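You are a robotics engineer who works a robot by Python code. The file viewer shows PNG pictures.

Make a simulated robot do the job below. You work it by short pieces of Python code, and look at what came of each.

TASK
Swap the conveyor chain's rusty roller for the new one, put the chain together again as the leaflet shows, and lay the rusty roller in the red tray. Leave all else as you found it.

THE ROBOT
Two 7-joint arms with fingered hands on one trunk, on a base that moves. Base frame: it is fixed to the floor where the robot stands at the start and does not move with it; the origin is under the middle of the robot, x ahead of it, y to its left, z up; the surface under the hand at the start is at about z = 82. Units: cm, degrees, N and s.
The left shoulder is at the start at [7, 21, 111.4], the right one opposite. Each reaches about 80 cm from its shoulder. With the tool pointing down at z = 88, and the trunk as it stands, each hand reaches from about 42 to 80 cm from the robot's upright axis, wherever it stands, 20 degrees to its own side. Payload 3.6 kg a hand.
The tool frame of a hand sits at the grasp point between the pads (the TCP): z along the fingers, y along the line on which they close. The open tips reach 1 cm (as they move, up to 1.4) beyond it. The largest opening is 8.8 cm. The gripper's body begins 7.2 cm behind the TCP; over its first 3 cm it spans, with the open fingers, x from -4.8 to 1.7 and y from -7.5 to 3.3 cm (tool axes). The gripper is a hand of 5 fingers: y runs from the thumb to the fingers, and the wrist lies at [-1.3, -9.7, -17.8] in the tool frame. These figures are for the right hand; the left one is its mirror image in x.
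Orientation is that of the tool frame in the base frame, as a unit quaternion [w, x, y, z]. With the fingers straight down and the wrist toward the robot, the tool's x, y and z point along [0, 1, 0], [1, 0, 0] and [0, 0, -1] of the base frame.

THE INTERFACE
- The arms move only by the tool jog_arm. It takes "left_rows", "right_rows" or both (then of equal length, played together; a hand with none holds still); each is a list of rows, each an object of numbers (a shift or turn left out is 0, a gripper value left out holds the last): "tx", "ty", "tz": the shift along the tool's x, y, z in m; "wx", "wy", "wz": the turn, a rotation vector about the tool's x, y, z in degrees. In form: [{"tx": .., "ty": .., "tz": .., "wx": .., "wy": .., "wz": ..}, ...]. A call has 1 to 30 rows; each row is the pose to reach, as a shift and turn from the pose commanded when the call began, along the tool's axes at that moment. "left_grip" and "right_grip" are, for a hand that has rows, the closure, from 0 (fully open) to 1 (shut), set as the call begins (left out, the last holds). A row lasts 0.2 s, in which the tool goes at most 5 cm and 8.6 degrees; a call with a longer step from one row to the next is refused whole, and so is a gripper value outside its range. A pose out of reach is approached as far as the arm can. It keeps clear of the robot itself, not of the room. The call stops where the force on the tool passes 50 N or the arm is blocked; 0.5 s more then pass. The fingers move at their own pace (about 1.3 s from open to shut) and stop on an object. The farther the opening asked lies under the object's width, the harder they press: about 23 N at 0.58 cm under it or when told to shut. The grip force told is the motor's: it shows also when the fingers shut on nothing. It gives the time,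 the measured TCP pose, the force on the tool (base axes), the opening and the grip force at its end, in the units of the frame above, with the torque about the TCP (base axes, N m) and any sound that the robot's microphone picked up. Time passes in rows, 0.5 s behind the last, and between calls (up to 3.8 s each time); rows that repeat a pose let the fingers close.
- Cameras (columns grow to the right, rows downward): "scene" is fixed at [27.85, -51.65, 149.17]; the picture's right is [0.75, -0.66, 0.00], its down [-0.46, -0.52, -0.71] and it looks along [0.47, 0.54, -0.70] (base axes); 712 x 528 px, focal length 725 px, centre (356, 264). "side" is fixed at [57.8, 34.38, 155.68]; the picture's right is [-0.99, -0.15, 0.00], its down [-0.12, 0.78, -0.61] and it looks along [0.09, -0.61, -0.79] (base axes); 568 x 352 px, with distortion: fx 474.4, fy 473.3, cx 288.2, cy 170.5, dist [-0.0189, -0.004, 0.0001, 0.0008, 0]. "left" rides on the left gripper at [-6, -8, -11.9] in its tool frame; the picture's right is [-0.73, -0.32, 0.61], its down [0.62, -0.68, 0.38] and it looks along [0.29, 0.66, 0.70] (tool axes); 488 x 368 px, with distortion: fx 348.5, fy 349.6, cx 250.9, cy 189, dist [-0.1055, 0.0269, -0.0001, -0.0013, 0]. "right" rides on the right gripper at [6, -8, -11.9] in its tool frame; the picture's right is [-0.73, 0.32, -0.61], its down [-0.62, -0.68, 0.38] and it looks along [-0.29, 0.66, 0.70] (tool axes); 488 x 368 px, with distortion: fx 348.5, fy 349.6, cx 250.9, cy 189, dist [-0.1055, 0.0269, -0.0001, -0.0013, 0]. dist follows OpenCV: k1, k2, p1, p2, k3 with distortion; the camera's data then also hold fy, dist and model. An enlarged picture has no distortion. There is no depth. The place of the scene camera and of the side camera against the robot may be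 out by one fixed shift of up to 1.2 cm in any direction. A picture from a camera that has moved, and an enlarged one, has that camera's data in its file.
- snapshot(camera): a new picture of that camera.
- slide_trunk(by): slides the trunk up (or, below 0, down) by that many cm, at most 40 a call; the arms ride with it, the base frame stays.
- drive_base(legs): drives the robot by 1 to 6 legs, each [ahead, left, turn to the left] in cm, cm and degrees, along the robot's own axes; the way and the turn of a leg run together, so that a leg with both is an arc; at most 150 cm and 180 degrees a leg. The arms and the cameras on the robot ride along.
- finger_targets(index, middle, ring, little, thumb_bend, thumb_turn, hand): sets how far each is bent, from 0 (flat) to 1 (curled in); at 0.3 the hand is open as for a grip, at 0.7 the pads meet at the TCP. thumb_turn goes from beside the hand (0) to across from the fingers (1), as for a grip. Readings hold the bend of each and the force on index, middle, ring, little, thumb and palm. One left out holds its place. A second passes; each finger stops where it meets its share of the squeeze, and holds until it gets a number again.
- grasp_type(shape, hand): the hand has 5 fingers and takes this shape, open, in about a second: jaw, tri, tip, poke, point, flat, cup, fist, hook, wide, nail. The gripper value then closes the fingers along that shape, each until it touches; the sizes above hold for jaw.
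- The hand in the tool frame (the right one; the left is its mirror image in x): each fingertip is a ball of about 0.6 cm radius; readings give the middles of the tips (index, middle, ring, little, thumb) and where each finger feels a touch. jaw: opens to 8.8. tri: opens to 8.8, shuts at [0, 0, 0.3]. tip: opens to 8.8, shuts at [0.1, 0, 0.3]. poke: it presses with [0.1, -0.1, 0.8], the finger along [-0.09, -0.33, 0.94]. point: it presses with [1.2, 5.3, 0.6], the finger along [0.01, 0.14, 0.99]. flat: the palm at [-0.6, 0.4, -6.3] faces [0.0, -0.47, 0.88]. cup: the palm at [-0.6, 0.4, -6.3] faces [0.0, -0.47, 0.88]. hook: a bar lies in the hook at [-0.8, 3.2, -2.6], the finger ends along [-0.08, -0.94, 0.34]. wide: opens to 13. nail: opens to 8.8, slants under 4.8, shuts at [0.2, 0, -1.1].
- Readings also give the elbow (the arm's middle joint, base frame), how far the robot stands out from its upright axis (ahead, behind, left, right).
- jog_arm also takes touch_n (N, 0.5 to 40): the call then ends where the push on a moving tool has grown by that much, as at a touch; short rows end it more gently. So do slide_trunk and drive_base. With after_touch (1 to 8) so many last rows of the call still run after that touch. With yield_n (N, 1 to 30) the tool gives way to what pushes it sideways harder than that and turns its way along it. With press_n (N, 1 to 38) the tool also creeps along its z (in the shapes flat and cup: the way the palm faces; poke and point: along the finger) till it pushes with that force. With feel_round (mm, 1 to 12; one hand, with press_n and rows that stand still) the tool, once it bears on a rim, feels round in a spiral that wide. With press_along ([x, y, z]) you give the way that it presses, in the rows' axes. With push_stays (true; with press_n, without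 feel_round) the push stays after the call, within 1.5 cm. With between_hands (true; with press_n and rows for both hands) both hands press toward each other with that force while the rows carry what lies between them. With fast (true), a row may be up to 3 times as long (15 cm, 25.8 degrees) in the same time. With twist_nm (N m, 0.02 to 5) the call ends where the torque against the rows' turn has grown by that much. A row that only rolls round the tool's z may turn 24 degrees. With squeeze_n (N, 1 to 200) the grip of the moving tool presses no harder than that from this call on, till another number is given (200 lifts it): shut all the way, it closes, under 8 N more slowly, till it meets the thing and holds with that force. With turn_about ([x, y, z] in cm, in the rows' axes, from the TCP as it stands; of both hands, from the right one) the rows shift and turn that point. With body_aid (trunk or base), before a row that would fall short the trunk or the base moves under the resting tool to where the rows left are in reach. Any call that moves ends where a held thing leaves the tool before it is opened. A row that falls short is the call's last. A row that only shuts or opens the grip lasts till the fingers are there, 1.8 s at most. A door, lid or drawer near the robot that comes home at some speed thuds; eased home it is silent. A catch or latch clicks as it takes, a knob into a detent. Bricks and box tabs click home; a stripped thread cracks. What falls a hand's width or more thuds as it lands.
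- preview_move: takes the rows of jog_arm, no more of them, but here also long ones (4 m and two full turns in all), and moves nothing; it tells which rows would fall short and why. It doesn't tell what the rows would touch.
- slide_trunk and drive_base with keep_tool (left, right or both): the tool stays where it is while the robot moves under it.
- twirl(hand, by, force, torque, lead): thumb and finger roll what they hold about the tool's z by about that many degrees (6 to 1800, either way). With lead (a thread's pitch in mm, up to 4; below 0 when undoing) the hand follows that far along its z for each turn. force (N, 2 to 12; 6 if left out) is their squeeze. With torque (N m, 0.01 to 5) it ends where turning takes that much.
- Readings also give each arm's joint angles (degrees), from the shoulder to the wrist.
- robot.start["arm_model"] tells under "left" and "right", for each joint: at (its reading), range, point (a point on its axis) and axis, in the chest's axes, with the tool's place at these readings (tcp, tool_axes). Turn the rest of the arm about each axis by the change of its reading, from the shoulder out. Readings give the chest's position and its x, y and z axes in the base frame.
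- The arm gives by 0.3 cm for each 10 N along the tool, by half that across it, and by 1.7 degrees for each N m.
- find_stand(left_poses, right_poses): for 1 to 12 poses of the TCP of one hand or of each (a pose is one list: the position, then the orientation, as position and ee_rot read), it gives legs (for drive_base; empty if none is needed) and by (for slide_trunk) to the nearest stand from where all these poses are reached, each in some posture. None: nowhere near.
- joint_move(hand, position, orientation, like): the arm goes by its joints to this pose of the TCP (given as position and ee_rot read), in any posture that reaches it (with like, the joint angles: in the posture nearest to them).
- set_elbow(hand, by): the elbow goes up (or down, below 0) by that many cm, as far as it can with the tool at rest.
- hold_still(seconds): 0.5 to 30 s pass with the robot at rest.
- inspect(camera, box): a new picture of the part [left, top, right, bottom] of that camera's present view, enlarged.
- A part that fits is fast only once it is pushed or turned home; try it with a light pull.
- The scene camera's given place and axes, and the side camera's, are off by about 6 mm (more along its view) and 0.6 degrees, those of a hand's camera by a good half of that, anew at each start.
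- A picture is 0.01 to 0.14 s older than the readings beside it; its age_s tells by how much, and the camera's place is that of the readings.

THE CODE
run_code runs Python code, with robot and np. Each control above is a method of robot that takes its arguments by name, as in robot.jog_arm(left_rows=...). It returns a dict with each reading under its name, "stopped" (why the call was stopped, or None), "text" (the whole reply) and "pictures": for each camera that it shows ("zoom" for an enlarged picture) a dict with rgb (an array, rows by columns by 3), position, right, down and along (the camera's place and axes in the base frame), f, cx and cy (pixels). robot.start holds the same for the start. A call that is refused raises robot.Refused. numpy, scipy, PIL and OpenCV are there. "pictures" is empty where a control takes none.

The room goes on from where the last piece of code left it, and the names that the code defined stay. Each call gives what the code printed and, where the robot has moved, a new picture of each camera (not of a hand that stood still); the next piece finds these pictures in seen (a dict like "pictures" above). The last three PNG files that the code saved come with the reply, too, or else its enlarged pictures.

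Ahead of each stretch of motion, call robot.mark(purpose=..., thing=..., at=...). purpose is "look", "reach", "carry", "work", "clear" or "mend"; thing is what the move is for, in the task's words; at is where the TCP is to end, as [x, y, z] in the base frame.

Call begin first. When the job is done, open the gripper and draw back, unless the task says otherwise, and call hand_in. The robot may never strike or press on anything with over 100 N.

Request:
begin()

```text
The code runs in /workdir/runs/start0.
time: 0.0
left_position: [52.27, 9.39, 107.14]
left_ee_rot: [-0.002, 0.707, 0.707, 0.0]
left_contact_force: [0.2, -0.4, -0.1]
left_moment: [-0.04, 0.0, 0.01]
left_gripper_width: 8.76
left_grasp_force: 0.1
left_shape: jaw
left_bend: [0.3, 0.3, 0.3, 0.3, 0.3, 0.97]
left_finger forces: [0.0, 0.0, 0.1, 0.0, 0.0, 0.1]
left_fingertips: [[-0.54, 4.87, 0.25], [0.92, 5.02, 0.28], [2.31, 4.93, 0.0], [3.57, 4.81, -1.57], [-0.02, -5.0, 0.16]]
left_joint angles: [116.4, 37.7, -96.3, 109.8, 77.5, -80.9, 73.6]
left_elbow: [30.49, 37.57, 122.81]
right_position: [45.92, -33.36, 106.56]
right_ee_rot: [-0.001, 0.707, 0.707, 0.0]
right_contact_force: [0.4, 0.2, -0.1]
right_moment: [0.01, 0.01, 0.02]
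right_gripper_width: 8.74
right_grasp_force: 0.1
right_shape: jaw
right_bend: [0.3, 0.3, 0.3, 0.3, 0.3, 0.97]
right_finger forces: [0.0, 0.0, 0.1, 0.0, 0.0, 0.0]
right_fingertips: [[0.52, 4.87, 0.18], [-0.88, 5.01, 0.36], [-2.31, 5.1, 0.02], [-3.65, 4.82, -1.58], [-0.06, -5.0, 0.07]]
right_joint angles: [0.1, 119.2, 9.4, 121.3, 96.2, -52.3, 41.2]
right_elbow: [9.96, -47.38, 126.55]
trunk travel left (down, up): [-65.0, 29.0]
robot x, y, heading: [-0.24, -0.07, -0.1]
stands out: [58.6, 26.7, 43.8, 55.5]
chest position: [0.25, -0.11, 111.38]
chest axes: [[1.0, 0.0, -0.0023], [0.0, 1.0, 0.0007], [0.0023, -0.0007, 1.0]]
at 0 s; pictures: scene, right, left, side
```

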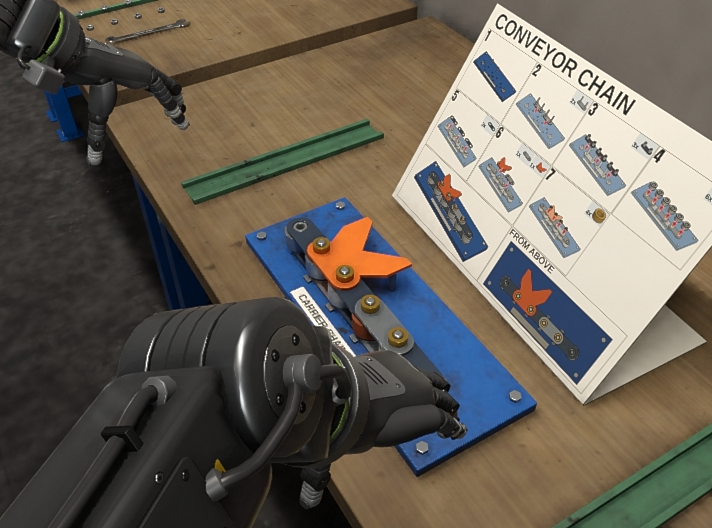

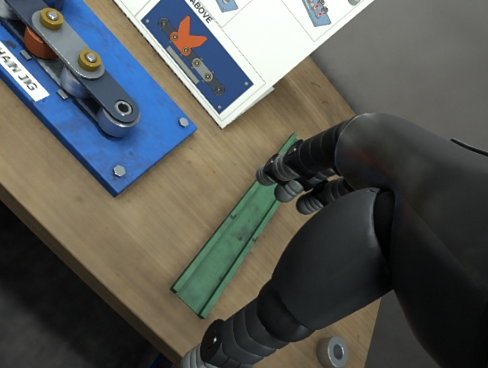

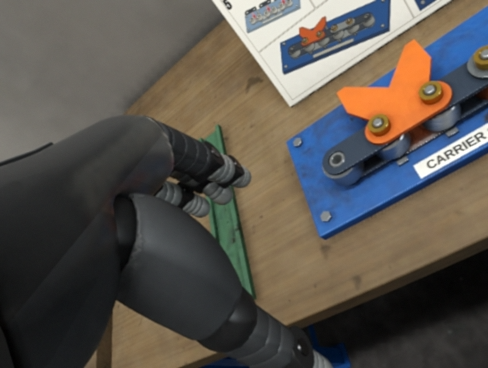

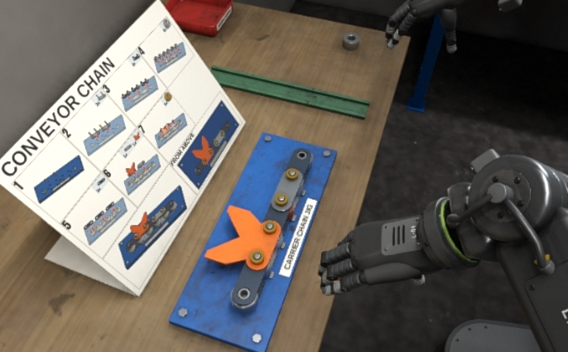

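```python
import os, numpy as np
from PIL import Image
print(os.getcwd())
print(robot.start.keys())
for k,v in robot.start['pictures'].items():
    print(k,{a:b for a,b in v.items() if a!='rgb'})
def zoom(cam,box,name):
    r=robot.inspect(camera=cam,box=box)
    p=r['pictures']['zoom']
    Image.fromarray(p['rgb']).save(name)
    print(name,{a:b for a,b in p.items() if a!='rgb'},p['rgb'].shape)
    return p
z1=zoom('scene',[450,30,620,190],'a1.png')
z2=zoom('scene',[560,110,712,270],'a2.png')
z3=zoom('scene',[410,100,620,280],'a3.png')
```

```text
/workdir/runs/start0
dict_keys(['stopped', 'text', 'time', 'left_position', 'left_ee_rot', 'left_contact_force', 'left_moment', 'left_gripper_width', 'left_grasp_force', 'left_shape', 'left_bend', 'left_finger forces', 'left_fingertips', 'left_joint angles', 'left_elbow', 'right_position', 'right_ee_rot', 'right_contact_force', 'right_moment', 'right_gripper_width', 'right_grasp_force', 'right_shape', 'right_bend', 'right_finger forces', 'right_fingertips', 'right_joint angles', 'right_elbow', 'trunk travel left (down, up)', 'robot x, y, heading', 'stands out', 'chest position', 'chest axes', 'pictures', 'arm_model'])
scene {'position': array([ 27.85, -51.65, 149.17]), 'right': array([ 0.7504, -0.661 ,  0.    ]), 'down': array([-0.4621, -0.5246, -0.715 ]), 'along': array([ 0.4726,  0.5366, -0.6991]), 'f': 725.3, 'cx': 356.0, 'cy': 264.0, 'age_s': 0.101}
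right {'position': array([ 37.88, -27.4 , 118.57]), 'right': array([ 0.3243, -0.7261,  0.6064]), 'down': array([-0.6818, -0.6237, -0.3822]), 'along': array([ 0.6557, -0.2895, -0.6973]), 'f': 348.5, 'cx': 250.9, 'cy': 189.0, 'fy': 349.6, 'dist': array([-1.055e-01,  2.690e-02, -1.000e-04, -1.300e-03,  0.000e+00]), 'model': 'radial', 'age_s': 0.086}
left {'position': array([ 44.24,   3.53, 119.13]), 'right': array([-0.3225, -0.7263, -0.6071]), 'down': array([-0.6829,  0.6227, -0.3822]), 'along': array([ 0.6555,  0.2913, -0.6967]), 'f': 348.5, 'cx': 250.9, 'cy': 189.0, 'fy': 349.6, 'dist': array([-1.055e-01,  2.690e-02, -1.000e-04, -1.300e-03,  0.000e+00]), 'model': 'radial', 'age_s': 0.08}
side {'position': array([ 57.8 ,  34.38, 155.68]), 'right': array([-0.9892, -0.1463,  0.    ]), 'down': array([-0.1157,  0.7823, -0.6121]), 'along': array([ 0.0896, -0.6055, -0.7908]), 'f': 474.4, 'cx': 288.2, 'cy': 170.5, 'fy': 473.3, 'dist': array([-0.0189, -0.004 ,  0.0001,  0.0008,  0.    ]), 'model': 'radial', 'age_s': 0.099}
a1.png {'position': array([ 27.85, -51.65, 149.17]), 'right': array([ 0.7504, -0.661 ,  0.    ]), 'down': array([-0.4621, -0.5246, -0.715 ]), 'along': array([ 0.4726,  0.5366, -0.6991]), 'f': 2393.6, 'cx': -234.7, 'cy': 772.2, 'age_s': 0.101} (528, 712, 3)
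a2.png {'position': array([ 27.85, -51.65, 149.17]), 'right': array([ 0.7504, -0.661 ,  0.    ]), 'down': array([-0.4621, -0.5246, -0.715 ]), 'along': array([ 0.4726,  0.5366, -0.6991]), 'f': 2393.6, 'cx': -462.8, 'cy': 508.2, 'age_s': 0.101} (528, 712, 3)
a3.png {'position': array([ 27.85, -51.65, 149.17]), 'right': array([ 0.7504, -0.661 ,  0.    ]), 'down': array([-0.4621, -0.5246, -0.715 ]), 'along': array([ 0.4726,  0.5366, -0.6991]), 'f': 2127.6, 'cx': -110.4, 'cy': 481.1, 'age_s': 0.101} (528, 712, 3)
at 0 s; pictures: a1.png, a2.png, a3.png
```

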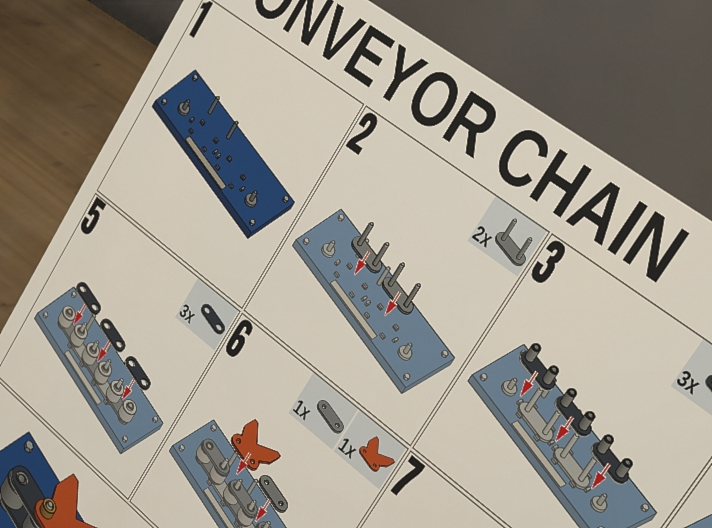

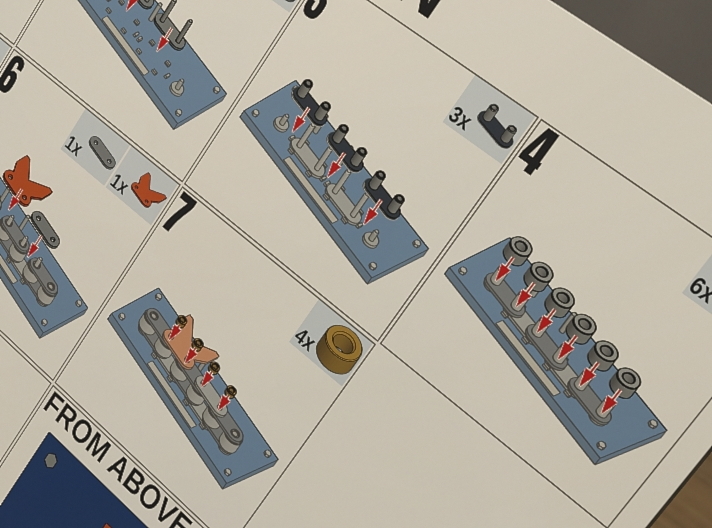

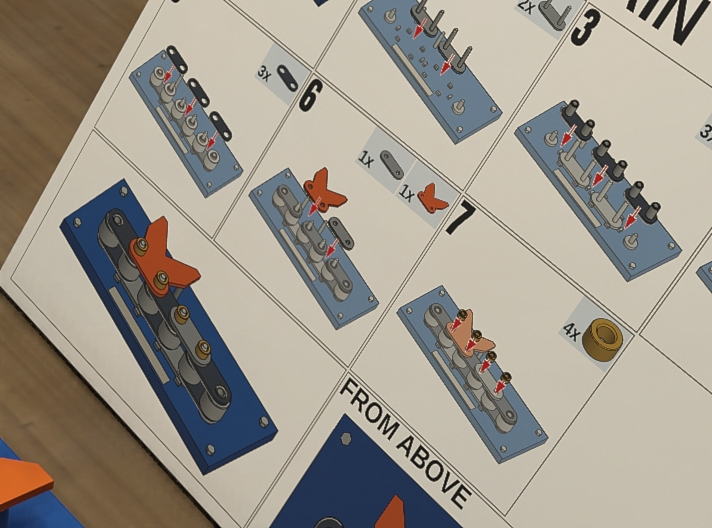

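```python
z4=zoom('scene',[270,200,430,370],'a1.png')
z5=zoom('side',[190,130,350,330],'a2.png')
z6=zoom('right',[0,0,160,150],'a3.png')
```

```text
a1.png {'position': array([ 27.85, -51.65, 149.17]), 'right': array([ 0.7504, -0.661 ,  0.    ]), 'down': array([-0.4621, -0.5246, -0.715 ]), 'along': array([ 0.4726,  0.5366, -0.6991]), 'f': 2252.8, 'cx': 374.6, 'cy': 198.8, 'age_s': 0.101} (528, 712, 3)
a2.png {'position': array([ 57.8 ,  34.38, 155.68]), 'right': array([-0.9892, -0.1463,  0.    ]), 'down': array([-0.1157,  0.7823, -0.6121]), 'along': array([ 0.0896, -0.6055, -0.7908]), 'f': 828.2, 'cx': 316.0, 'cy': 70.9, 'age_s': 0.099} (351, 568, 3)
a3.png {'position': array([ 37.88, -27.4 , 118.57]), 'right': array([ 0.3243, -0.7261,  0.6064]), 'down': array([-0.6818, -0.6237, -0.3822]), 'along': array([ 0.6557, -0.2895, -0.6973]), 'f': 790.9, 'cx': 618.6, 'cy': 461.3, 'age_s': 0.086} (372, 488, 3)
at 0 s; pictures: a1.png, a2.png, a3.png
```

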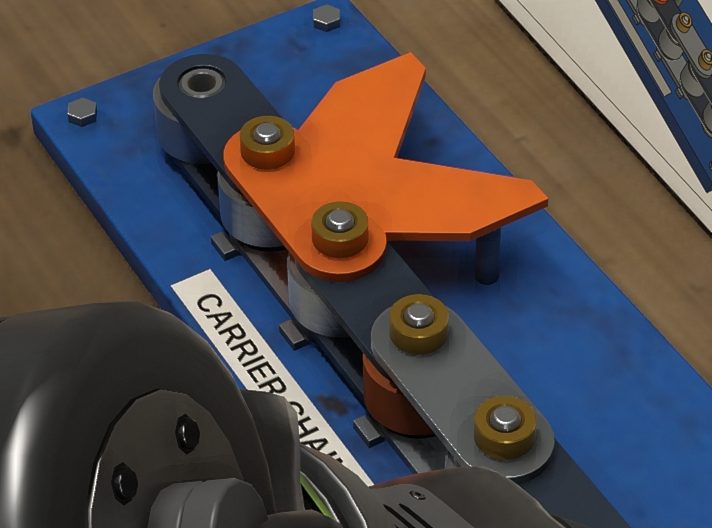

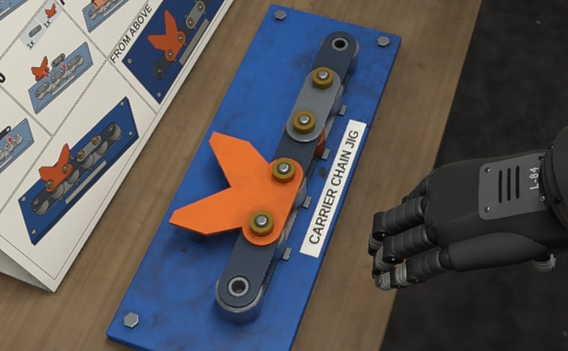

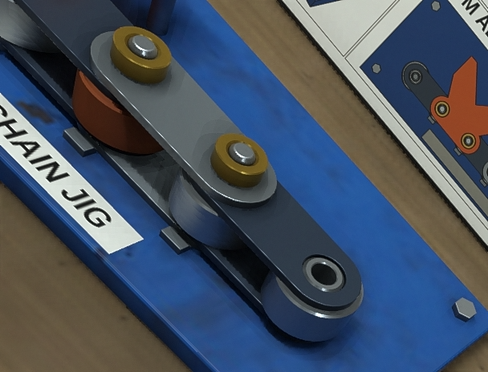

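```python
z7=zoom('left',[310,30,488,200],'b1.png')
z8=zoom('side',[160,0,400,130],'b2.png')
z9=zoom('scene',[470,230,630,390],'b3.png')
```

```text
b1.png {'position': array([ 44.24,   3.53, 119.13]), 'right': array([-0.3225, -0.7263, -0.6071]), 'down': array([-0.6829,  0.6227, -0.3822]), 'along': array([ 0.6555,  0.2913, -0.6967]), 'f': 715.5, 'cx': -71.8, 'cy': 348.6, 'age_s': 0.08} (372, 488, 3)
b2.png {'position': array([ 57.8 ,  34.38, 155.68]), 'right': array([-0.9892, -0.1463,  0.    ]), 'down': array([-0.1157,  0.7823, -0.6121]), 'along': array([ 0.0896, -0.6055, -0.7908]), 'f': 1118.4, 'cx': 303.6, 'cy': 425.6, 'age_s': 0.099} (351, 568, 3)
b3.png {'position': array([ 27.85, -51.65, 149.17]), 'right': array([ 0.7504, -0.661 ,  0.    ]), 'down': array([-0.4621, -0.5246, -0.715 ]), 'along': array([ 0.4726,  0.5366, -0.6991]), 'f': 2393.6, 'cx': -284.2, 'cy': 112.2, 'age_s': 0.101} (528, 712, 3)
at 0 s; pictures: b1.png, b2.png, b3.png
```

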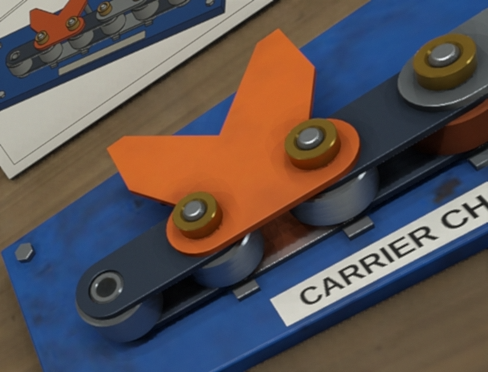

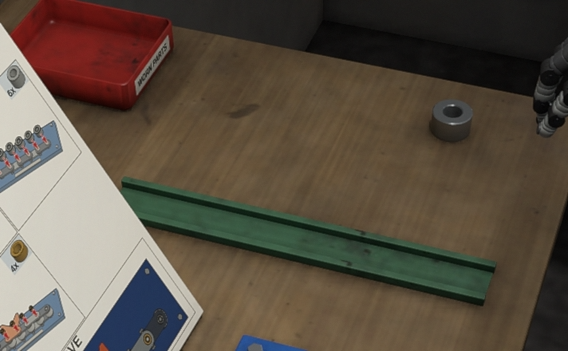

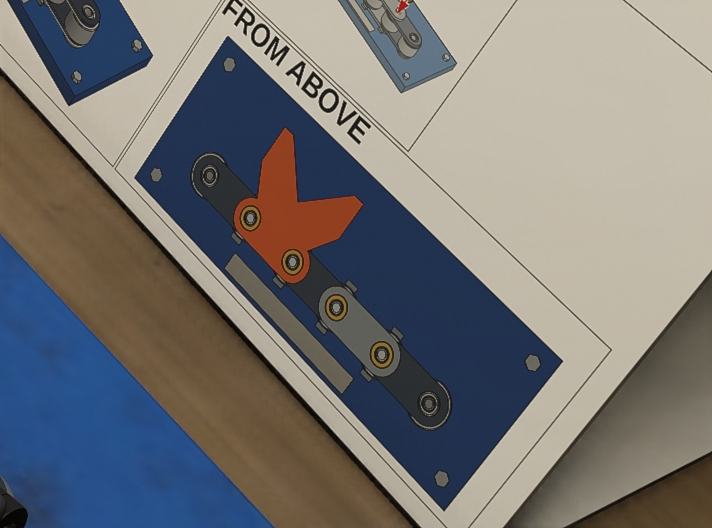

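```python
z10=zoom('scene',[520,180,630,270],'a1.png')
z11=zoom('scene',[300,225,400,300],'a2.png')
z12=zoom('scene',[340,280,440,360],'a3.png')
```

```text
a1.png {'position': array([ 27.85, -51.65, 149.17]), 'right': array([ 0.7504, -0.661 ,  0.    ]), 'down': array([-0.4621, -0.5246, -0.715 ]), 'along': array([ 0.4726,  0.5366, -0.6991]), 'f': 4255.3, 'cx': -928.8, 'cy': 492.8, 'age_s': 0.101} (528, 712, 3)
a2.png {'position': array([ 27.85, -51.65, 149.17]), 'right': array([ 0.7504, -0.661 ,  0.    ]), 'down': array([-0.4621, -0.5246, -0.715 ]), 'along': array([ 0.4726,  0.5366, -0.6991]), 'f': 5106.4, 'cx': 398.2, 'cy': 274.6, 'age_s': 0.101} (528, 712, 3)
a3.png {'position': array([ 27.85, -51.65, 149.17]), 'right': array([ 0.7504, -0.661 ,  0.    ]), 'down': array([-0.4621, -0.5246, -0.715 ]), 'along': array([ 0.4726,  0.5366, -0.6991]), 'f': 4787.2, 'cx': 131.6, 'cy': -105.6, 'age_s': 0.101} (528, 712, 3)
at 0 s; pictures: a1.png, a2.png, a3.png
```

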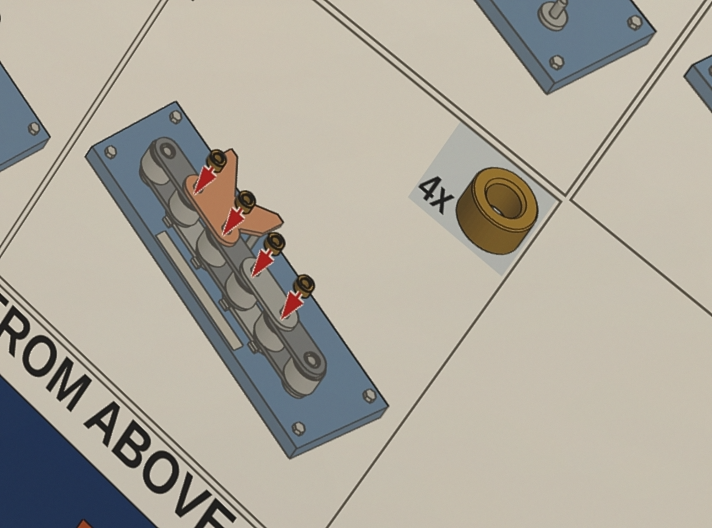

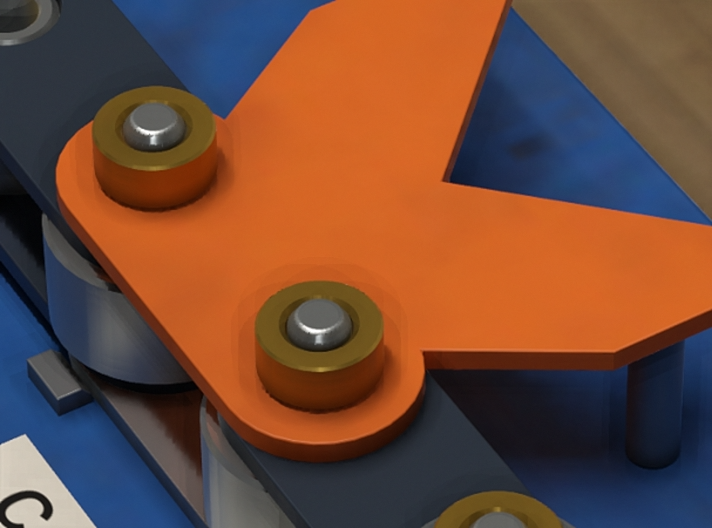

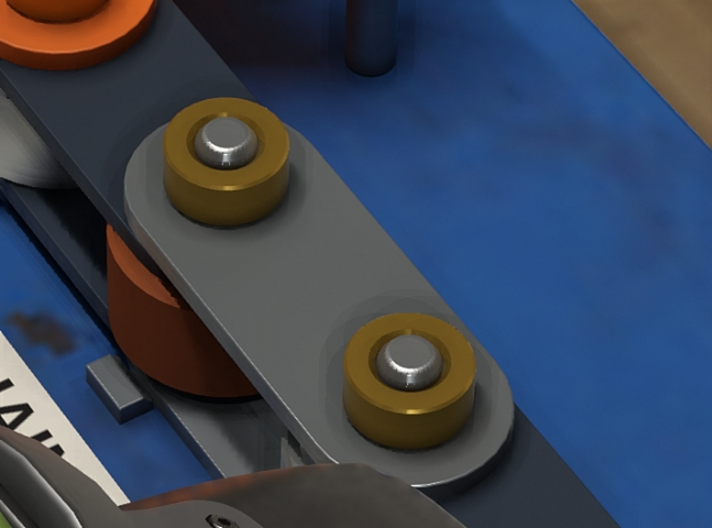

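```python
import cv2
from scipy.spatial.transform import Rotation as Rot
from scipy.optimize import least_squares
def ray(p,u,v):
    if 'dist' in p:
        K=np.array([[p['f'],0,p['cx']],[0,p.get('fy',p['f']),p['cy']],[0,0,1.]])
        x,y=cv2.undistortPointsIter(np.array([[[u,v]]],float),K,np.array(p['dist']),None,None,(3,50,1e-9))[0,0]
    else:
        x=(u-p['cx'])/p['f']; y=(v-p['cy'])/p.get('fy',p['f'])
    d=x*np.array(p['right'])+y*np.array(p['down'])+np.array(p['along'])
    return np.array(p['position'],float), d/np.linalg.norm(d)
def proj(p,P):
    P=np.atleast_2d(np.array(P,float))-p['position']
    z=P@p['along']; x=P@p['right']/z; y=P@p['down']/z
    if 'dist' in p:
        k1,k2,p1,p2,k3=p['dist']; r2=x*x+y*y; s=1+k1*r2+k2*r2*r2+k3*r2**3
        x,y=x*s+2*p1*x*y+p2*(r2+2*x*x), y*s+p1*(r2+2*y*y)+2*p2*x*y
    return np.squeeze(np.stack([p['f']*x+p['cx'],p.get('fy',p['f'])*y+p['cy']],-1))
def onz(p,u,v,z):
    o,d=ray(p,u,v); return o+d*(z-o[2])/d[2]
def tri(obs):
    A=np.zeros((3,3)); b=np.zeros(3); R=[]
    for p,u,v in obs:
        o,d=ray(p,u,v); M=np.eye(3)-np.outer(d,d); A+=M; b+=M@o; R.append((o,M))
    P=np.linalg.solve(A,b)
    return P,[round(float(np.linalg.norm(M@(P-o))),2) for o,M in R]
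np.set_printoptions(precision=2,suppress=True,linewidth=160)
# pins
obs={
'P1':[(z4,202,82),(z5,238,287),(z7,105,288)],
'P2':[(z4,267,130),(z5,261,220),(z7,196,208)],
'P3':[(z4,339,217),(z5,284,168),(z7,311,135)],
'P4':[(z4,419,312),(z5,304,120),(z7,444,51),(z6,143,43)],
'P5':[(z4,506,415),(z5,323,74),(z6,241,151)],
'P6':[(z5,340,43),(z6,323,273)],
}
for k,o in obs.items(): print(k,*tri(o))
S=robot.start['pictures']
print('new roller',*tri([(z8,452,108),(S['right'],338,352)]))
print(robot.start['arm_model'])
z13=zoom('side',[215,205,305,320],'a1.png')
z14=zoom('side',[250,135,340,235],'a2.png')
z15=zoom('left',[315,95,415,195],'a3.png')
```

```text
P1 [69.05  6.08 86.96] [0.05, 0.33, 0.28]
P2 [67.91  0.24 88.88] [0.09, 0.38, 0.39]
P3 [66.78 -5.4  89.03] [0.06, 0.46, 0.46]
P4 [ 65.78 -11.07  89.15] [0.03, 0.55, 0.45, 0.16]
P5 [ 64.79 -16.61  89.  ] [0.05, 0.26, 0.24]
P6 [ 63.76 -22.38  87.27] [0.28, 0.28]
new roller [ 56.85 -63.19  84.89] [0.23, 0.23]
{'left': {'at': [116.35, 37.74, -96.35, 109.84, 77.5, -80.91, 73.6], 'range': [[-66.0, 170.0], [-23.0, 147.0], [-147.0, 147.0], [2.0, 144.0], [-164.0, 164.0], [-81.0, 81.0], [-172.0, 172.0]], 'point': [[6.74, 14.32, 0.02], [6.74, 21.11, 0.01], [13.25, 26.75, 3.26], [30.18, 37.61, 11.32], [35.67, 29.69, 12.86], [41.98, 10.93, 13.71], [45.3, 10.93, 9.33]], 'axis': [[0.0, -1.0, 0.0007], [-0.446, 0.0007, 0.8951], [-0.7078, -0.6124, -0.3522], [0.3826, 0.0868, -0.9198], [-0.3184, 0.947, -0.0431], [-0.7639, -0.2833, -0.5798], [-0.6045, -0.0001, 0.7966]], 'slides': [False, False, False, False, False, False, False], 'tcp': [51.73, 9.67, -4.04], 'tool_axes': [[-0.0008, 1.0, -0.0004], [1.0, 0.0008, 0.0034], [0.0034, -0.0004, -1.0]]}, 'right': {'at': [0.14, 119.22, 9.37, 121.27, 96.15, -52.25, 41.21], 'range': [[-66.0, 170.0], [-23.0,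 147.0], [-147.0, 147.0], [2.0, 144.0], [-164.0, 164.0], [-81.0, 81.0], [-172.0, 172.0]], 'point': [[6.74, -14.15, 0.04], [6.74, -20.95, 0.05], [6.72, -28.98, 4.54], [9.54, -47.48, 15.47], [18.89, -44.67, 15.71], [35.6, -34.36, 13.17], [38.93, -34.36, 8.79]], 'axis': [[0.0, -1.0, 0.0007], [-1.0, 0.0, -0.0048], [-0.0023, -0.8724, 0.4888], [-0.1669, 0.4823, 0.86], [0.844, 0.5208, -0.1283], [0.5247, -0.752, 0.3989], [0.6047, -0.0006, -0.7965]], 'slides': [False, False, False, False, False, False, False], 'tcp': [45.35, -33.11, -4.58], 'tool_axes': [[0.0, 1.0, -0.0007], [1.0, 0.0, 0.0036], [0.0036, -0.0007, -1.0]]}}
a1.png {'position': array([ 57.8 ,  34.38, 155.68]), 'right': array([-0.99, -0.15,  0.  ]), 'down': array([-0.12,  0.78, -0.61]), 'along': array([ 0.09, -0.61, -0.79]), 'f': 1440.0, 'cx': 369.8, 'cy': -105.1, 'age_s': 0.099} (351, 568, 3)
a2.png {'position': array([ 57.8 ,  34.38, 155.68]), 'right': array([-0.99, -0.15,  0.  ]), 'down': array([-0.12,  0.78, -0.61]), 'along': array([ 0.09, -0.61, -0.79]), 'f': 1660.7, 'cx': 260.1, 'cy': 124.5, 'age_s': 0.099} (351, 568, 3)
a3.png {'position': array([ 44.24,   3.53, 119.13]), 'right': array([-0.32, -0.73, -0.61]), 'down': array([-0.68,  0.62, -0.38]), 'along': array([ 0.66,  0.29, -0.7 ]), 'f': 1261.8, 'cx': -179.6, 'cy': 350.2, 'age_s': 0.08} (372, 488, 3)
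at 0 s; pictures: a1.png, a2.png, a3.png
```

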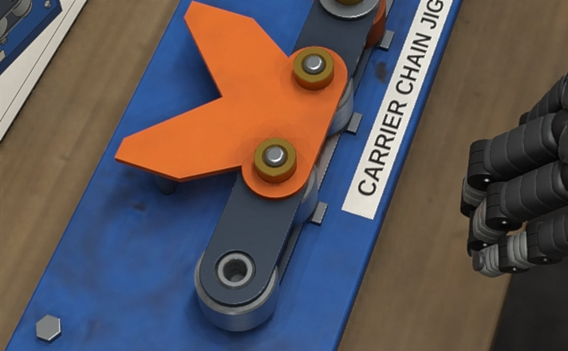

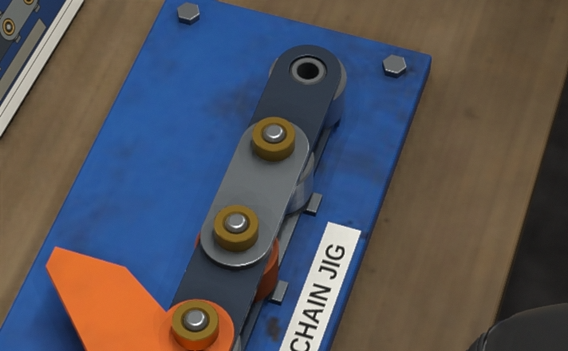

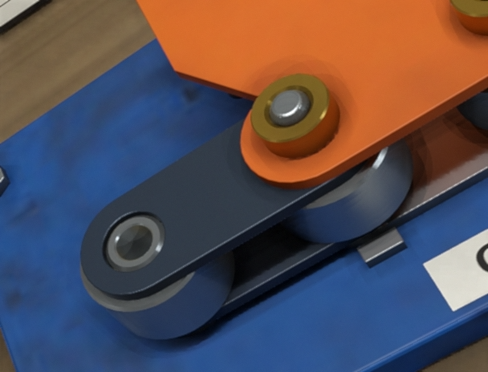

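```python
z16=zoom('scene',[170,100,400,220],'a1.png')
z17=zoom('right',[150,115,330,330],'a2.png')
z18=zoom('side',[270,10,400,130],'a3.png')
```

```text
a1.png {'position': array([ 27.85, -51.65, 149.17]), 'right': array([ 0.75, -0.66,  0.  ]), 'down': array([-0.46, -0.52, -0.71]), 'along': array([ 0.47,  0.54, -0.7 ]), 'f': 2245.4, 'cx': 575.8, 'cy': 585.9, 'age_s': 0.101} (528, 712, 3)
a2.png {'position': array([ 37.88, -27.4 , 118.57]), 'right': array([ 0.32, -0.73,  0.61]), 'down': array([-0.68, -0.62, -0.38]), 'along': array([ 0.66, -0.29, -0.7 ]), 'f': 593.1, 'cx': 262.8, 'cy': 127.0, 'age_s': 0.086} (372, 488, 3)
a3.png {'position': array([ 57.8 ,  34.38, 155.68]), 'right': array([-0.99, -0.15,  0.  ]), 'down': array([-0.12,  0.78, -0.61]), 'along': array([ 0.09, -0.61, -0.79]), 'f': 1378.0, 'cx': 147.6, 'cy': 468.7, 'age_s': 0.099} (351, 568, 3)
at 0 s; pictures: a1.png, a2.png, a3.png
```

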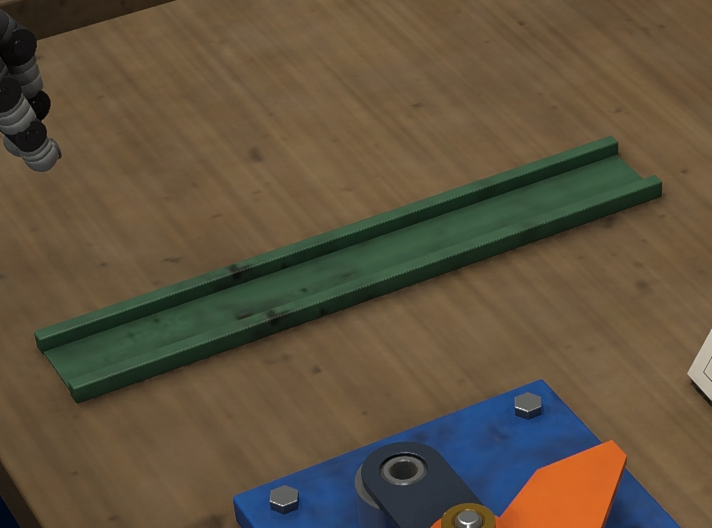

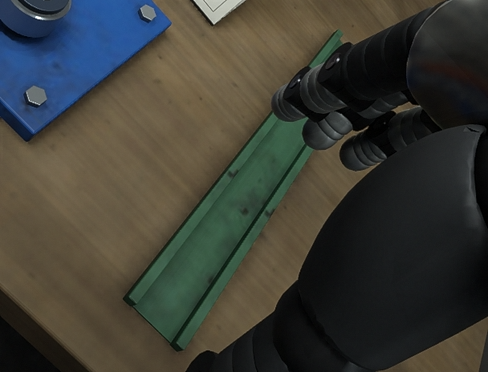

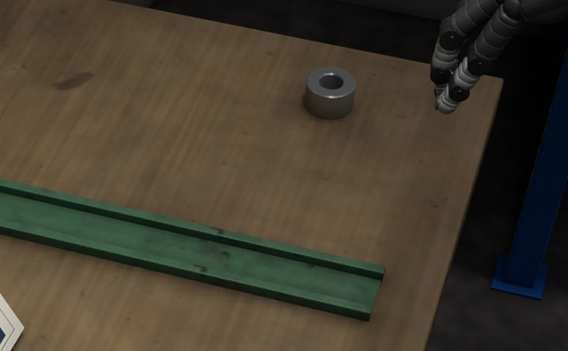

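```python
z19=zoom('scene',[165,155,265,225],'b1.png')
z20=zoom('scene',[390,370,560,490],'b2.png')
z21=zoom('right',[150,260,250,335],'b3.png')
```

```text
b1.png {'position': array([ 27.85, -51.65, 149.17]), 'right': array([ 0.75, -0.66,  0.  ]), 'down': array([-0.46, -0.52, -0.71]), 'along': array([ 0.47,  0.54, -0.7 ]), 'f': 5164.4, 'cx': 1359.9, 'cy': 790.9, 'age_s': 0.101} (528, 712, 3)
b2.png {'position': array([ 27.85, -51.65, 149.17]), 'right': array([ 0.75, -0.66,  0.  ]), 'down': array([-0.46, -0.52, -0.71]), 'along': array([ 0.47,  0.54, -0.7 ]), 'f': 3037.9, 'cx': -142.4, 'cy': -431.2, 'age_s': 0.101} (528, 712, 3)
b3.png {'position': array([ 37.88, -27.4 , 118.57]), 'right': array([ 0.32, -0.73,  0.61]), 'down': array([-0.68, -0.62, -0.38]), 'along': array([ 0.66, -0.29, -0.7 ]), 'f': 1656.3, 'cx': 491.8, 'cy': -337.9, 'age_s': 0.086} (372, 488, 3)
at 0 s; pictures: b1.png, b2.png, b3.png
```

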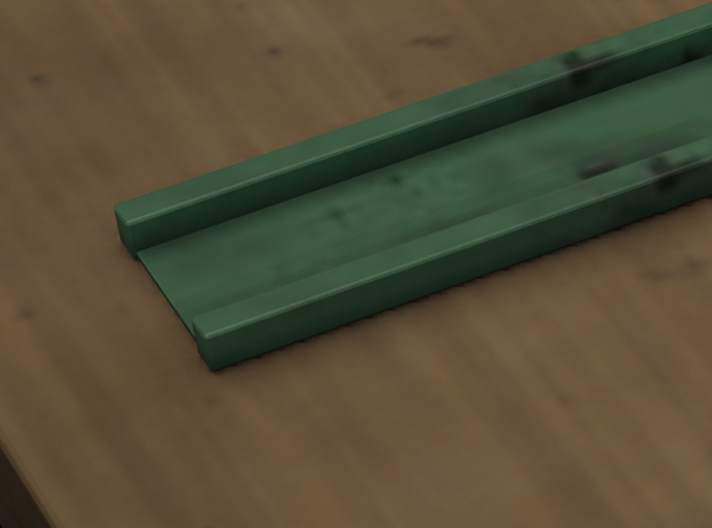

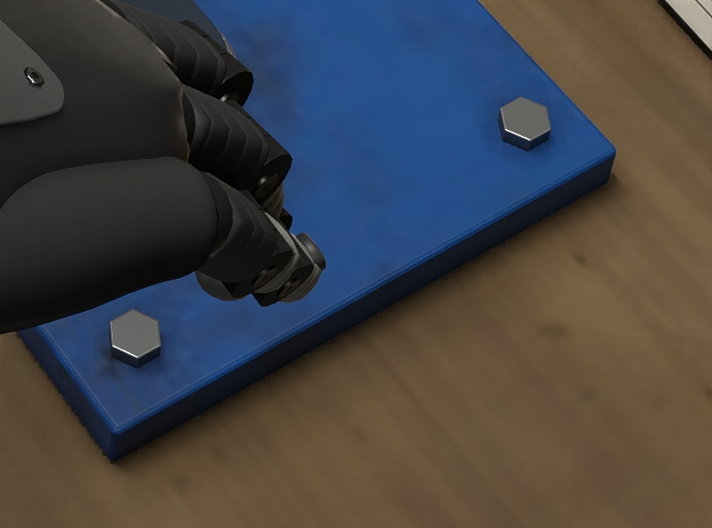

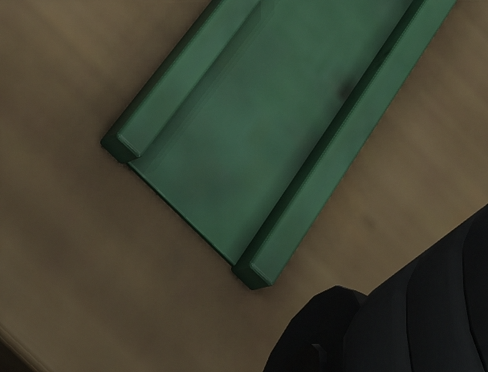

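```python
z22=zoom('left',[190,110,350,310],'c1.png')
z23=zoom('right',[290,308,370,368],'c2.png')
z24=zoom('right',[70,80,240,210],'c3.png')
```

```text
c1.png {'position': array([ 44.24,   3.53, 119.13]), 'right': array([-0.32, -0.73, -0.61]), 'down': array([-0.68,  0.62, -0.38]), 'along': array([ 0.66,  0.29, -0.7 ]), 'f': 638.7, 'cx': 207.5, 'cy': 146.3, 'age_s': 0.08} (372, 488, 3)
c2.png {'position': array([ 37.88, -27.4 , 118.57]), 'right': array([ 0.32, -0.73,  0.61]), 'down': array([-0.68, -0.62, -0.38]), 'along': array([ 0.66, -0.29, -0.7 ]), 'f': 1977.2, 'cx': -221.1, 'cy': -682.3, 'age_s': 0.086} (372, 488, 3)
c3.png {'position': array([ 37.88, -27.4 , 118.57]), 'right': array([ 0.32, -0.73,  0.61]), 'down': array([-0.68, -0.62, -0.38]), 'along': array([ 0.66, -0.29, -0.7 ]), 'f': 963.6, 'cx': 518.2, 'cy': 312.2, 'age_s': 0.086} (372, 488, 3)
at 0 s; pictures: c1.png, c2.png, c3.png
```

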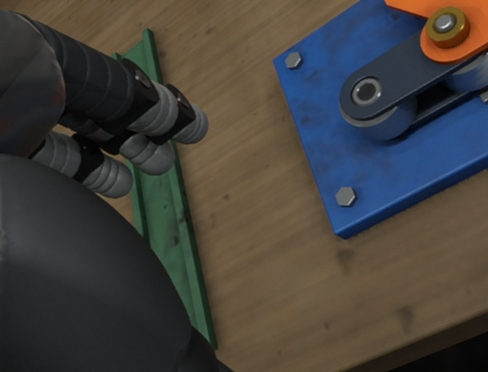

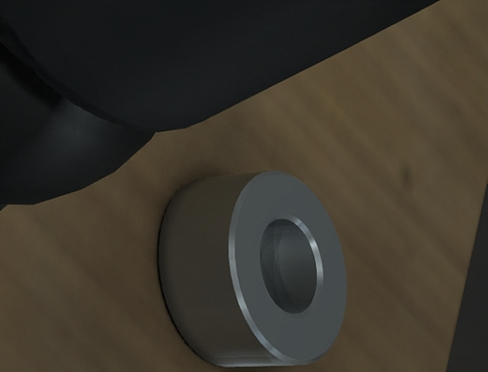

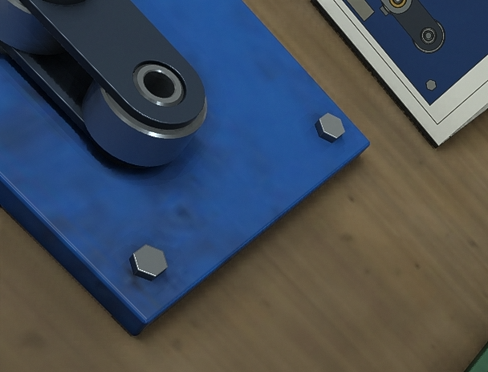

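```python
OBS=[]
def add(cam,p,pts,sig=1.5):
    for n,(u,v) in pts.items(): OBS.append((cam,p,n,u,v,sig))
add('scene',z11,{'P2':(154,119),'P3':(319,316),'Onotch':(443,182),'Or1':(424,351),'Or2':(614,352),'Ol1':(226,119)},2)
add('scene',z12,{'P4':(225,134),'P5':(410,353)},2)
add('scene',z4,{'P1':(202,82),'B1':(82,108),'B2':(327,14),'Ol3':(414,52),'Ol4':(425,70),'Or3':(548,199),'Or4':(533,180),'Ol2':(337,82)})
add('scene',z20,{'B3':(135,334),'B4':(525,119)})
add('side',z13,{'P2':(275,154),'P3':(313,62),'P1':(235,269),'B2':(48,326),'Onotch':(222,97),'Ol3':(114,157),'Ol4':(123,137),'Or3':(192,1),'Or4':(184,18)})
add('side',z14,{'P3':(195,317),'P4':(236,221),'P5':(274,131),'P6':(308,69),'B3':(394,64),'B4':(188,11),'Or3':(55,246),'Or4':(46,265),'Or2':(126,266)})
add('side',z18,{'N':(331,81)})
add('left',z15,{'P2':(288,103),'P1':(134,243)})
add('left',z7,{'P3':(311,134),'P4':(444,50),'Onotch':(220,134),'Ol3':(107,148),'Ol4':(123,136),'Or3':(279,28),'Or4':(257,43),'Or2':(314,65)})
add('left',z22,{'B1':(346,196),'B2':(293,60)})
add('right',z6,{'P4':(143,43),'P5':(241,151)})
add('right',z24,{'P6':(159,83),'B3':(149,260),'B4':(331,126)})
add('right',z23,{'N':(292,266)},3)
CAMS=['scene','side','left','right']
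CORR={c:np.zeros(6) for c in CAMS}
def cor(cam,p,c=None):
    c=CORR[cam] if c is None else c
    R=np.array([p['right'],p['down'],p['along']],float).T
    R2=R@Rot.from_rotvec(np.radians(c[3:])).as_matrix()
    q=dict(p); q['position']=np.array(p['position'])+R@c[:3]; q['right'],q['down'],q['along']=R2.T
    return q
KNOWN={}
def BA(verbose=True):
    names=sorted(set(o[2] for o in OBS)-set(KNOWN))
    init=[]
    for n in names:
        oo=[(cor(c,p),u,v) for c,p,m,u,v,s in OBS if m==n]
        init.append(tri(oo)[0] if len(oo)>1 else onz(*oo[0],87.5))
    x0=np.concatenate([np.concatenate([CORR[c] for c in CAMS]),np.ravel(init)])
    def un(x):
        C={c:x[6*i:6*i+6] for i,c in enumerate(CAMS)}
        P={n:x[24+3*i:27+3*i] for i,n in enumerate(names)}; P.update(KNOWN)
        return C,P
    def res(x):
        C,P=un(x); r=[]
        for c,p,n,u,v,s in OBS: r+=list((proj(cor(c,p,C[c]),P[n])-[u,v])/s)
        for c in CAMS:
            sp,sr=(0.7,0.4) if c in('scene','side') else (0.22,0.22)
            r+=list(C[c][:3]/sp)+list(C[c][3:]/sr)
        def lev(L,s=0.02):
            z=np.array([P[n][2] for n in L]); return list((z-z.mean())/s)
        r+=lev(['P2','P3','P4','P5'])+lev(['P1','P6'])+lev(['B1','B2','B3','B4'])+lev([n for n in names if n[0]=='O'],0.04)
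        for i in range(2,6): r+=list((P[f'P{i-1}']+P[f'P{i+1}']-2*P[f'P{i}'])[:2]/0.06)
        return np.array(r)
    s=least_squares(res,x0,loss='soft_l1',f_scale=2)
    C,P=un(s.x); CORR.update(C)
    if verbose:
        for c in CAMS: print(c,C[c])
        for n in names: print(n,P[n])
        r=res(s.x)[:2*len(OBS)].reshape(-1,2); print('rms',np.sqrt((r**2).mean()))
        for o,rr in zip(OBS,r):
            if np.abs(rr).max()>2: print('  big',o[0],o[2],rr)
    return P
PT=BA()
d=PT['P1']-PT['P6']; print('pitch',np.linalg.norm(d[:2])/5,'heading',np.degrees(np.arctan2(-d[0],d[1])))
```

```text
scene [ 0.48  0.05 -0.85  0.21 -0.44 -0.12]
side [ 0.32 -0.56  0.47  0.14 -0.09 -0.21]
left [ 0.03  0.01  0.18  0.08 -0.08  0.24]
right [-0.05 -0.06 -0.15  0.08 -0.06  0.06]
B1 [65.72 10.92 84.66]
B2 [77.79  8.81 84.66]
B3 [ 59.08 -26.37  84.66]
B4 [ 71.14 -28.5   84.66]
N [ 56.84 -62.97  85.34]
Ol1 [69.27  0.34 88.51]
Ol2 [72.33  1.57 88.51]
Ol3 [75.93  0.9  88.5 ]
Ol4 [75.66 -0.21 88.5 ]
Onotch [71.1  -3.42 88.5 ]
Or1 [68.08 -6.37 88.51]
Or2 [70.48 -8.52 88.52]
Or3 [74.06 -9.14 88.51]
Or4 [74.29 -8.   88.51]
P1 [68.5   5.78 87.98]
P2 [67.5   0.13 89.73]
P3 [66.5  -5.51 89.73]
P4 [ 65.5  -11.14  89.73]
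P5 [ 64.49 -16.78  89.73]
P6 [ 63.5  -22.45  87.99]
rms 0.3413517009918284
pitch 5.732156791479447 heading -10.03131658329288
at 0 s; pictures: none, as the robot has not moved
```

```python
def T(obs): return tri([(cor(c,p),u,v) for c,p,u,v in obs])
def Z(c,p,u,v,z): return onz(cor(c,p),u,v,z)
print('jig corner near right top',T([('scene',z20,116,431),('right',z24,146,323),('side',z14,431,56)]))
print('jig corner near right bot',T([('scene',z20,115,461),('right',z24,135,336)]))
print('jig corner far right top',T([('scene',z20,615,151),('right',z24,369,142)]))
print('leaflet corner',T([('scene',S['scene'],584,404),('right',z24,438,147),('side',S['side'],245,125)]))
print('leaflet left corner',T([('scene',S['scene'],393,195),('left',S['left'],290,106),('side',S['side'],141,296)]))
print('leaflet top left',T([('scene',S['scene'],498,4),('side',S['side'],-20,150)]))
print('R rail near, left rib top outer',T([('right',z21,116,137),('side',z18,369,313)]))
print('R rail near, right rib top outer',T([('right',z21,272,284),('side',z18,385,267)]))
print('R rail far, right rib top outer',Z('side',z8,123,177,84.0))
print('L rail far near-rib',T([('scene',z16,662,181),('left',z22,151,29)]))
for nm,uv in dict(a=(115,206),b=(125,223),c=(194,320),d=(205,337)).items(): print('Lrail',nm,Z('scene',z19,*uv,84.0))
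for nm,uv in dict(a=(612,136),d=(662,181)).items(): print('Lrail far',nm,Z('scene',z16,*uv,84.0))
print('Lrail bottom', Z('scene',z19,213,371,83.0))
for nm,uv in dict(a=(172,24),b=(132,84),c=(47,-5),d=(5,55)).items(): print('tray rim',nm,Z('side',z8,*uv,86))
print('tray bottom',Z('side',z8,130,108,83),Z('side',z8,170,52,83))
print('table edge',Z('scene',S['scene'],106,124,83),Z('scene',S['scene'],352,527,83),Z('side',z18,503,77,83))
def circ(P,r,n=72):
    a=np.linspace(0,2*np.pi,n); return np.array(P)+np.stack([r*np.cos(a),r*np.sin(a),0*a],1)
def draw(c,p,curves,name=None,scale=1):
    im=p['rgb'].copy()
    if scale!=1: im=cv2.resize(im,None,fx=scale,fy=scale,interpolation=cv2.INTER_CUBIC)
    im=np.ascontiguousarray(im)
    cols=[(255,0,0),(0,255,0),(0,255,255),(255,255,0),(255,0,255),(255,255,255)]
    for i,cv in enumerate(curves):
        uv=np.atleast_2d(proj(cor(c,p),cv))*scale-0.5
        if len(uv)==1: cv2.drawMarker(im,tuple(np.round(uv[0]).astype(int)),cols[i%6],cv2.MARKER_CROSS,10,1)
        else: cv2.polylines(im,[np.round(uv*16).astype(np.int32)],False,cols[i%6],1,cv2.LINE_AA,4)
    if name: Image.fromarray(im).save(name)
    return im
def at(P,z): return np.array([P[0],P[1],z])
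cs=[]
for n in ['P4','P5']:
    cs+=[circ(at(PT[n],89.5),1.1),circ(at(PT[n],88.5),1.1),circ(at(PT[n],88.5),1.75),circ(at(PT[n],85.2),2.0),circ(at(PT[n],87.5),2.0),circ(at(PT[n],89.5),0.5)]
draw('scene',z12,cs,'a1.png');draw('right',z6,cs,'a2.png',2)
draw('right',z23,[circ(PT['N'],2.0),circ(PT['N'],0.9),circ(PT['N']-[0,0,2.3],2.0)],'a3.png');
```

```text
jig corner near right top (array([ 57.12, -27.76,  84.1 ]), [0.02, 0.05, 0.04])
jig corner near right bot (array([ 57.1 , -27.83,  82.86]), [0.0, 0.0])
jig corner far right top (array([ 72.57, -30.43,  84.02]), [0.02, 0.02])
leaflet corner (array([ 77.12, -33.52,  82.63]), [0.16, 0.16, 0.27])
leaflet left corner (array([85.74,  6.73, 83.33]), [0.19, 0.04, 0.23])
leaflet top left (array([100.04,   2.45, 110.44]), [1.3, 1.3])
R rail near, left rib top outer (array([ 52.21, -38.5 ,  83.51]), [0.02, 0.02])
R rail near, right rib top outer (array([ 51.32, -43.39,  83.66]), [0.07, 0.07])
R rail far, right rib top outer [ 88.06 -49.38  84.  ]
L rail far near-rib (array([95.03, 18.65, 83.6 ]), [0.3, 0.3])
Lrail a [64.   28.98 84.  ]
Lrail b [63.86 28.34 84.  ]
Lrail c [63.23 24.67 84.  ]
Lrail d [63.11 24.06 84.  ]
Lrail far a [95.87 23.41 84.  ]
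Lrail far d [95.02 18.57 84.  ]
Lrail bottom [63.19 24.18 83.  ]
tray rim a [ 88.27 -72.86  86.  ]
tray rim b [ 89.95 -61.56  86.  ]
tray rim c [103.45 -76.34  86.  ]
tray rim d [104.53 -64.51  86.  ]
tray bottom [ 90.52 -61.52  83.  ] [ 88.6  -72.06  83.  ]
table edge [63.36 51.93 83.  ] [ 48.57 -27.53  83.  ] [ 42.27 -68.96  83.  ]
at 0 s; pictures: a1.png, a2.png, a3.png
```

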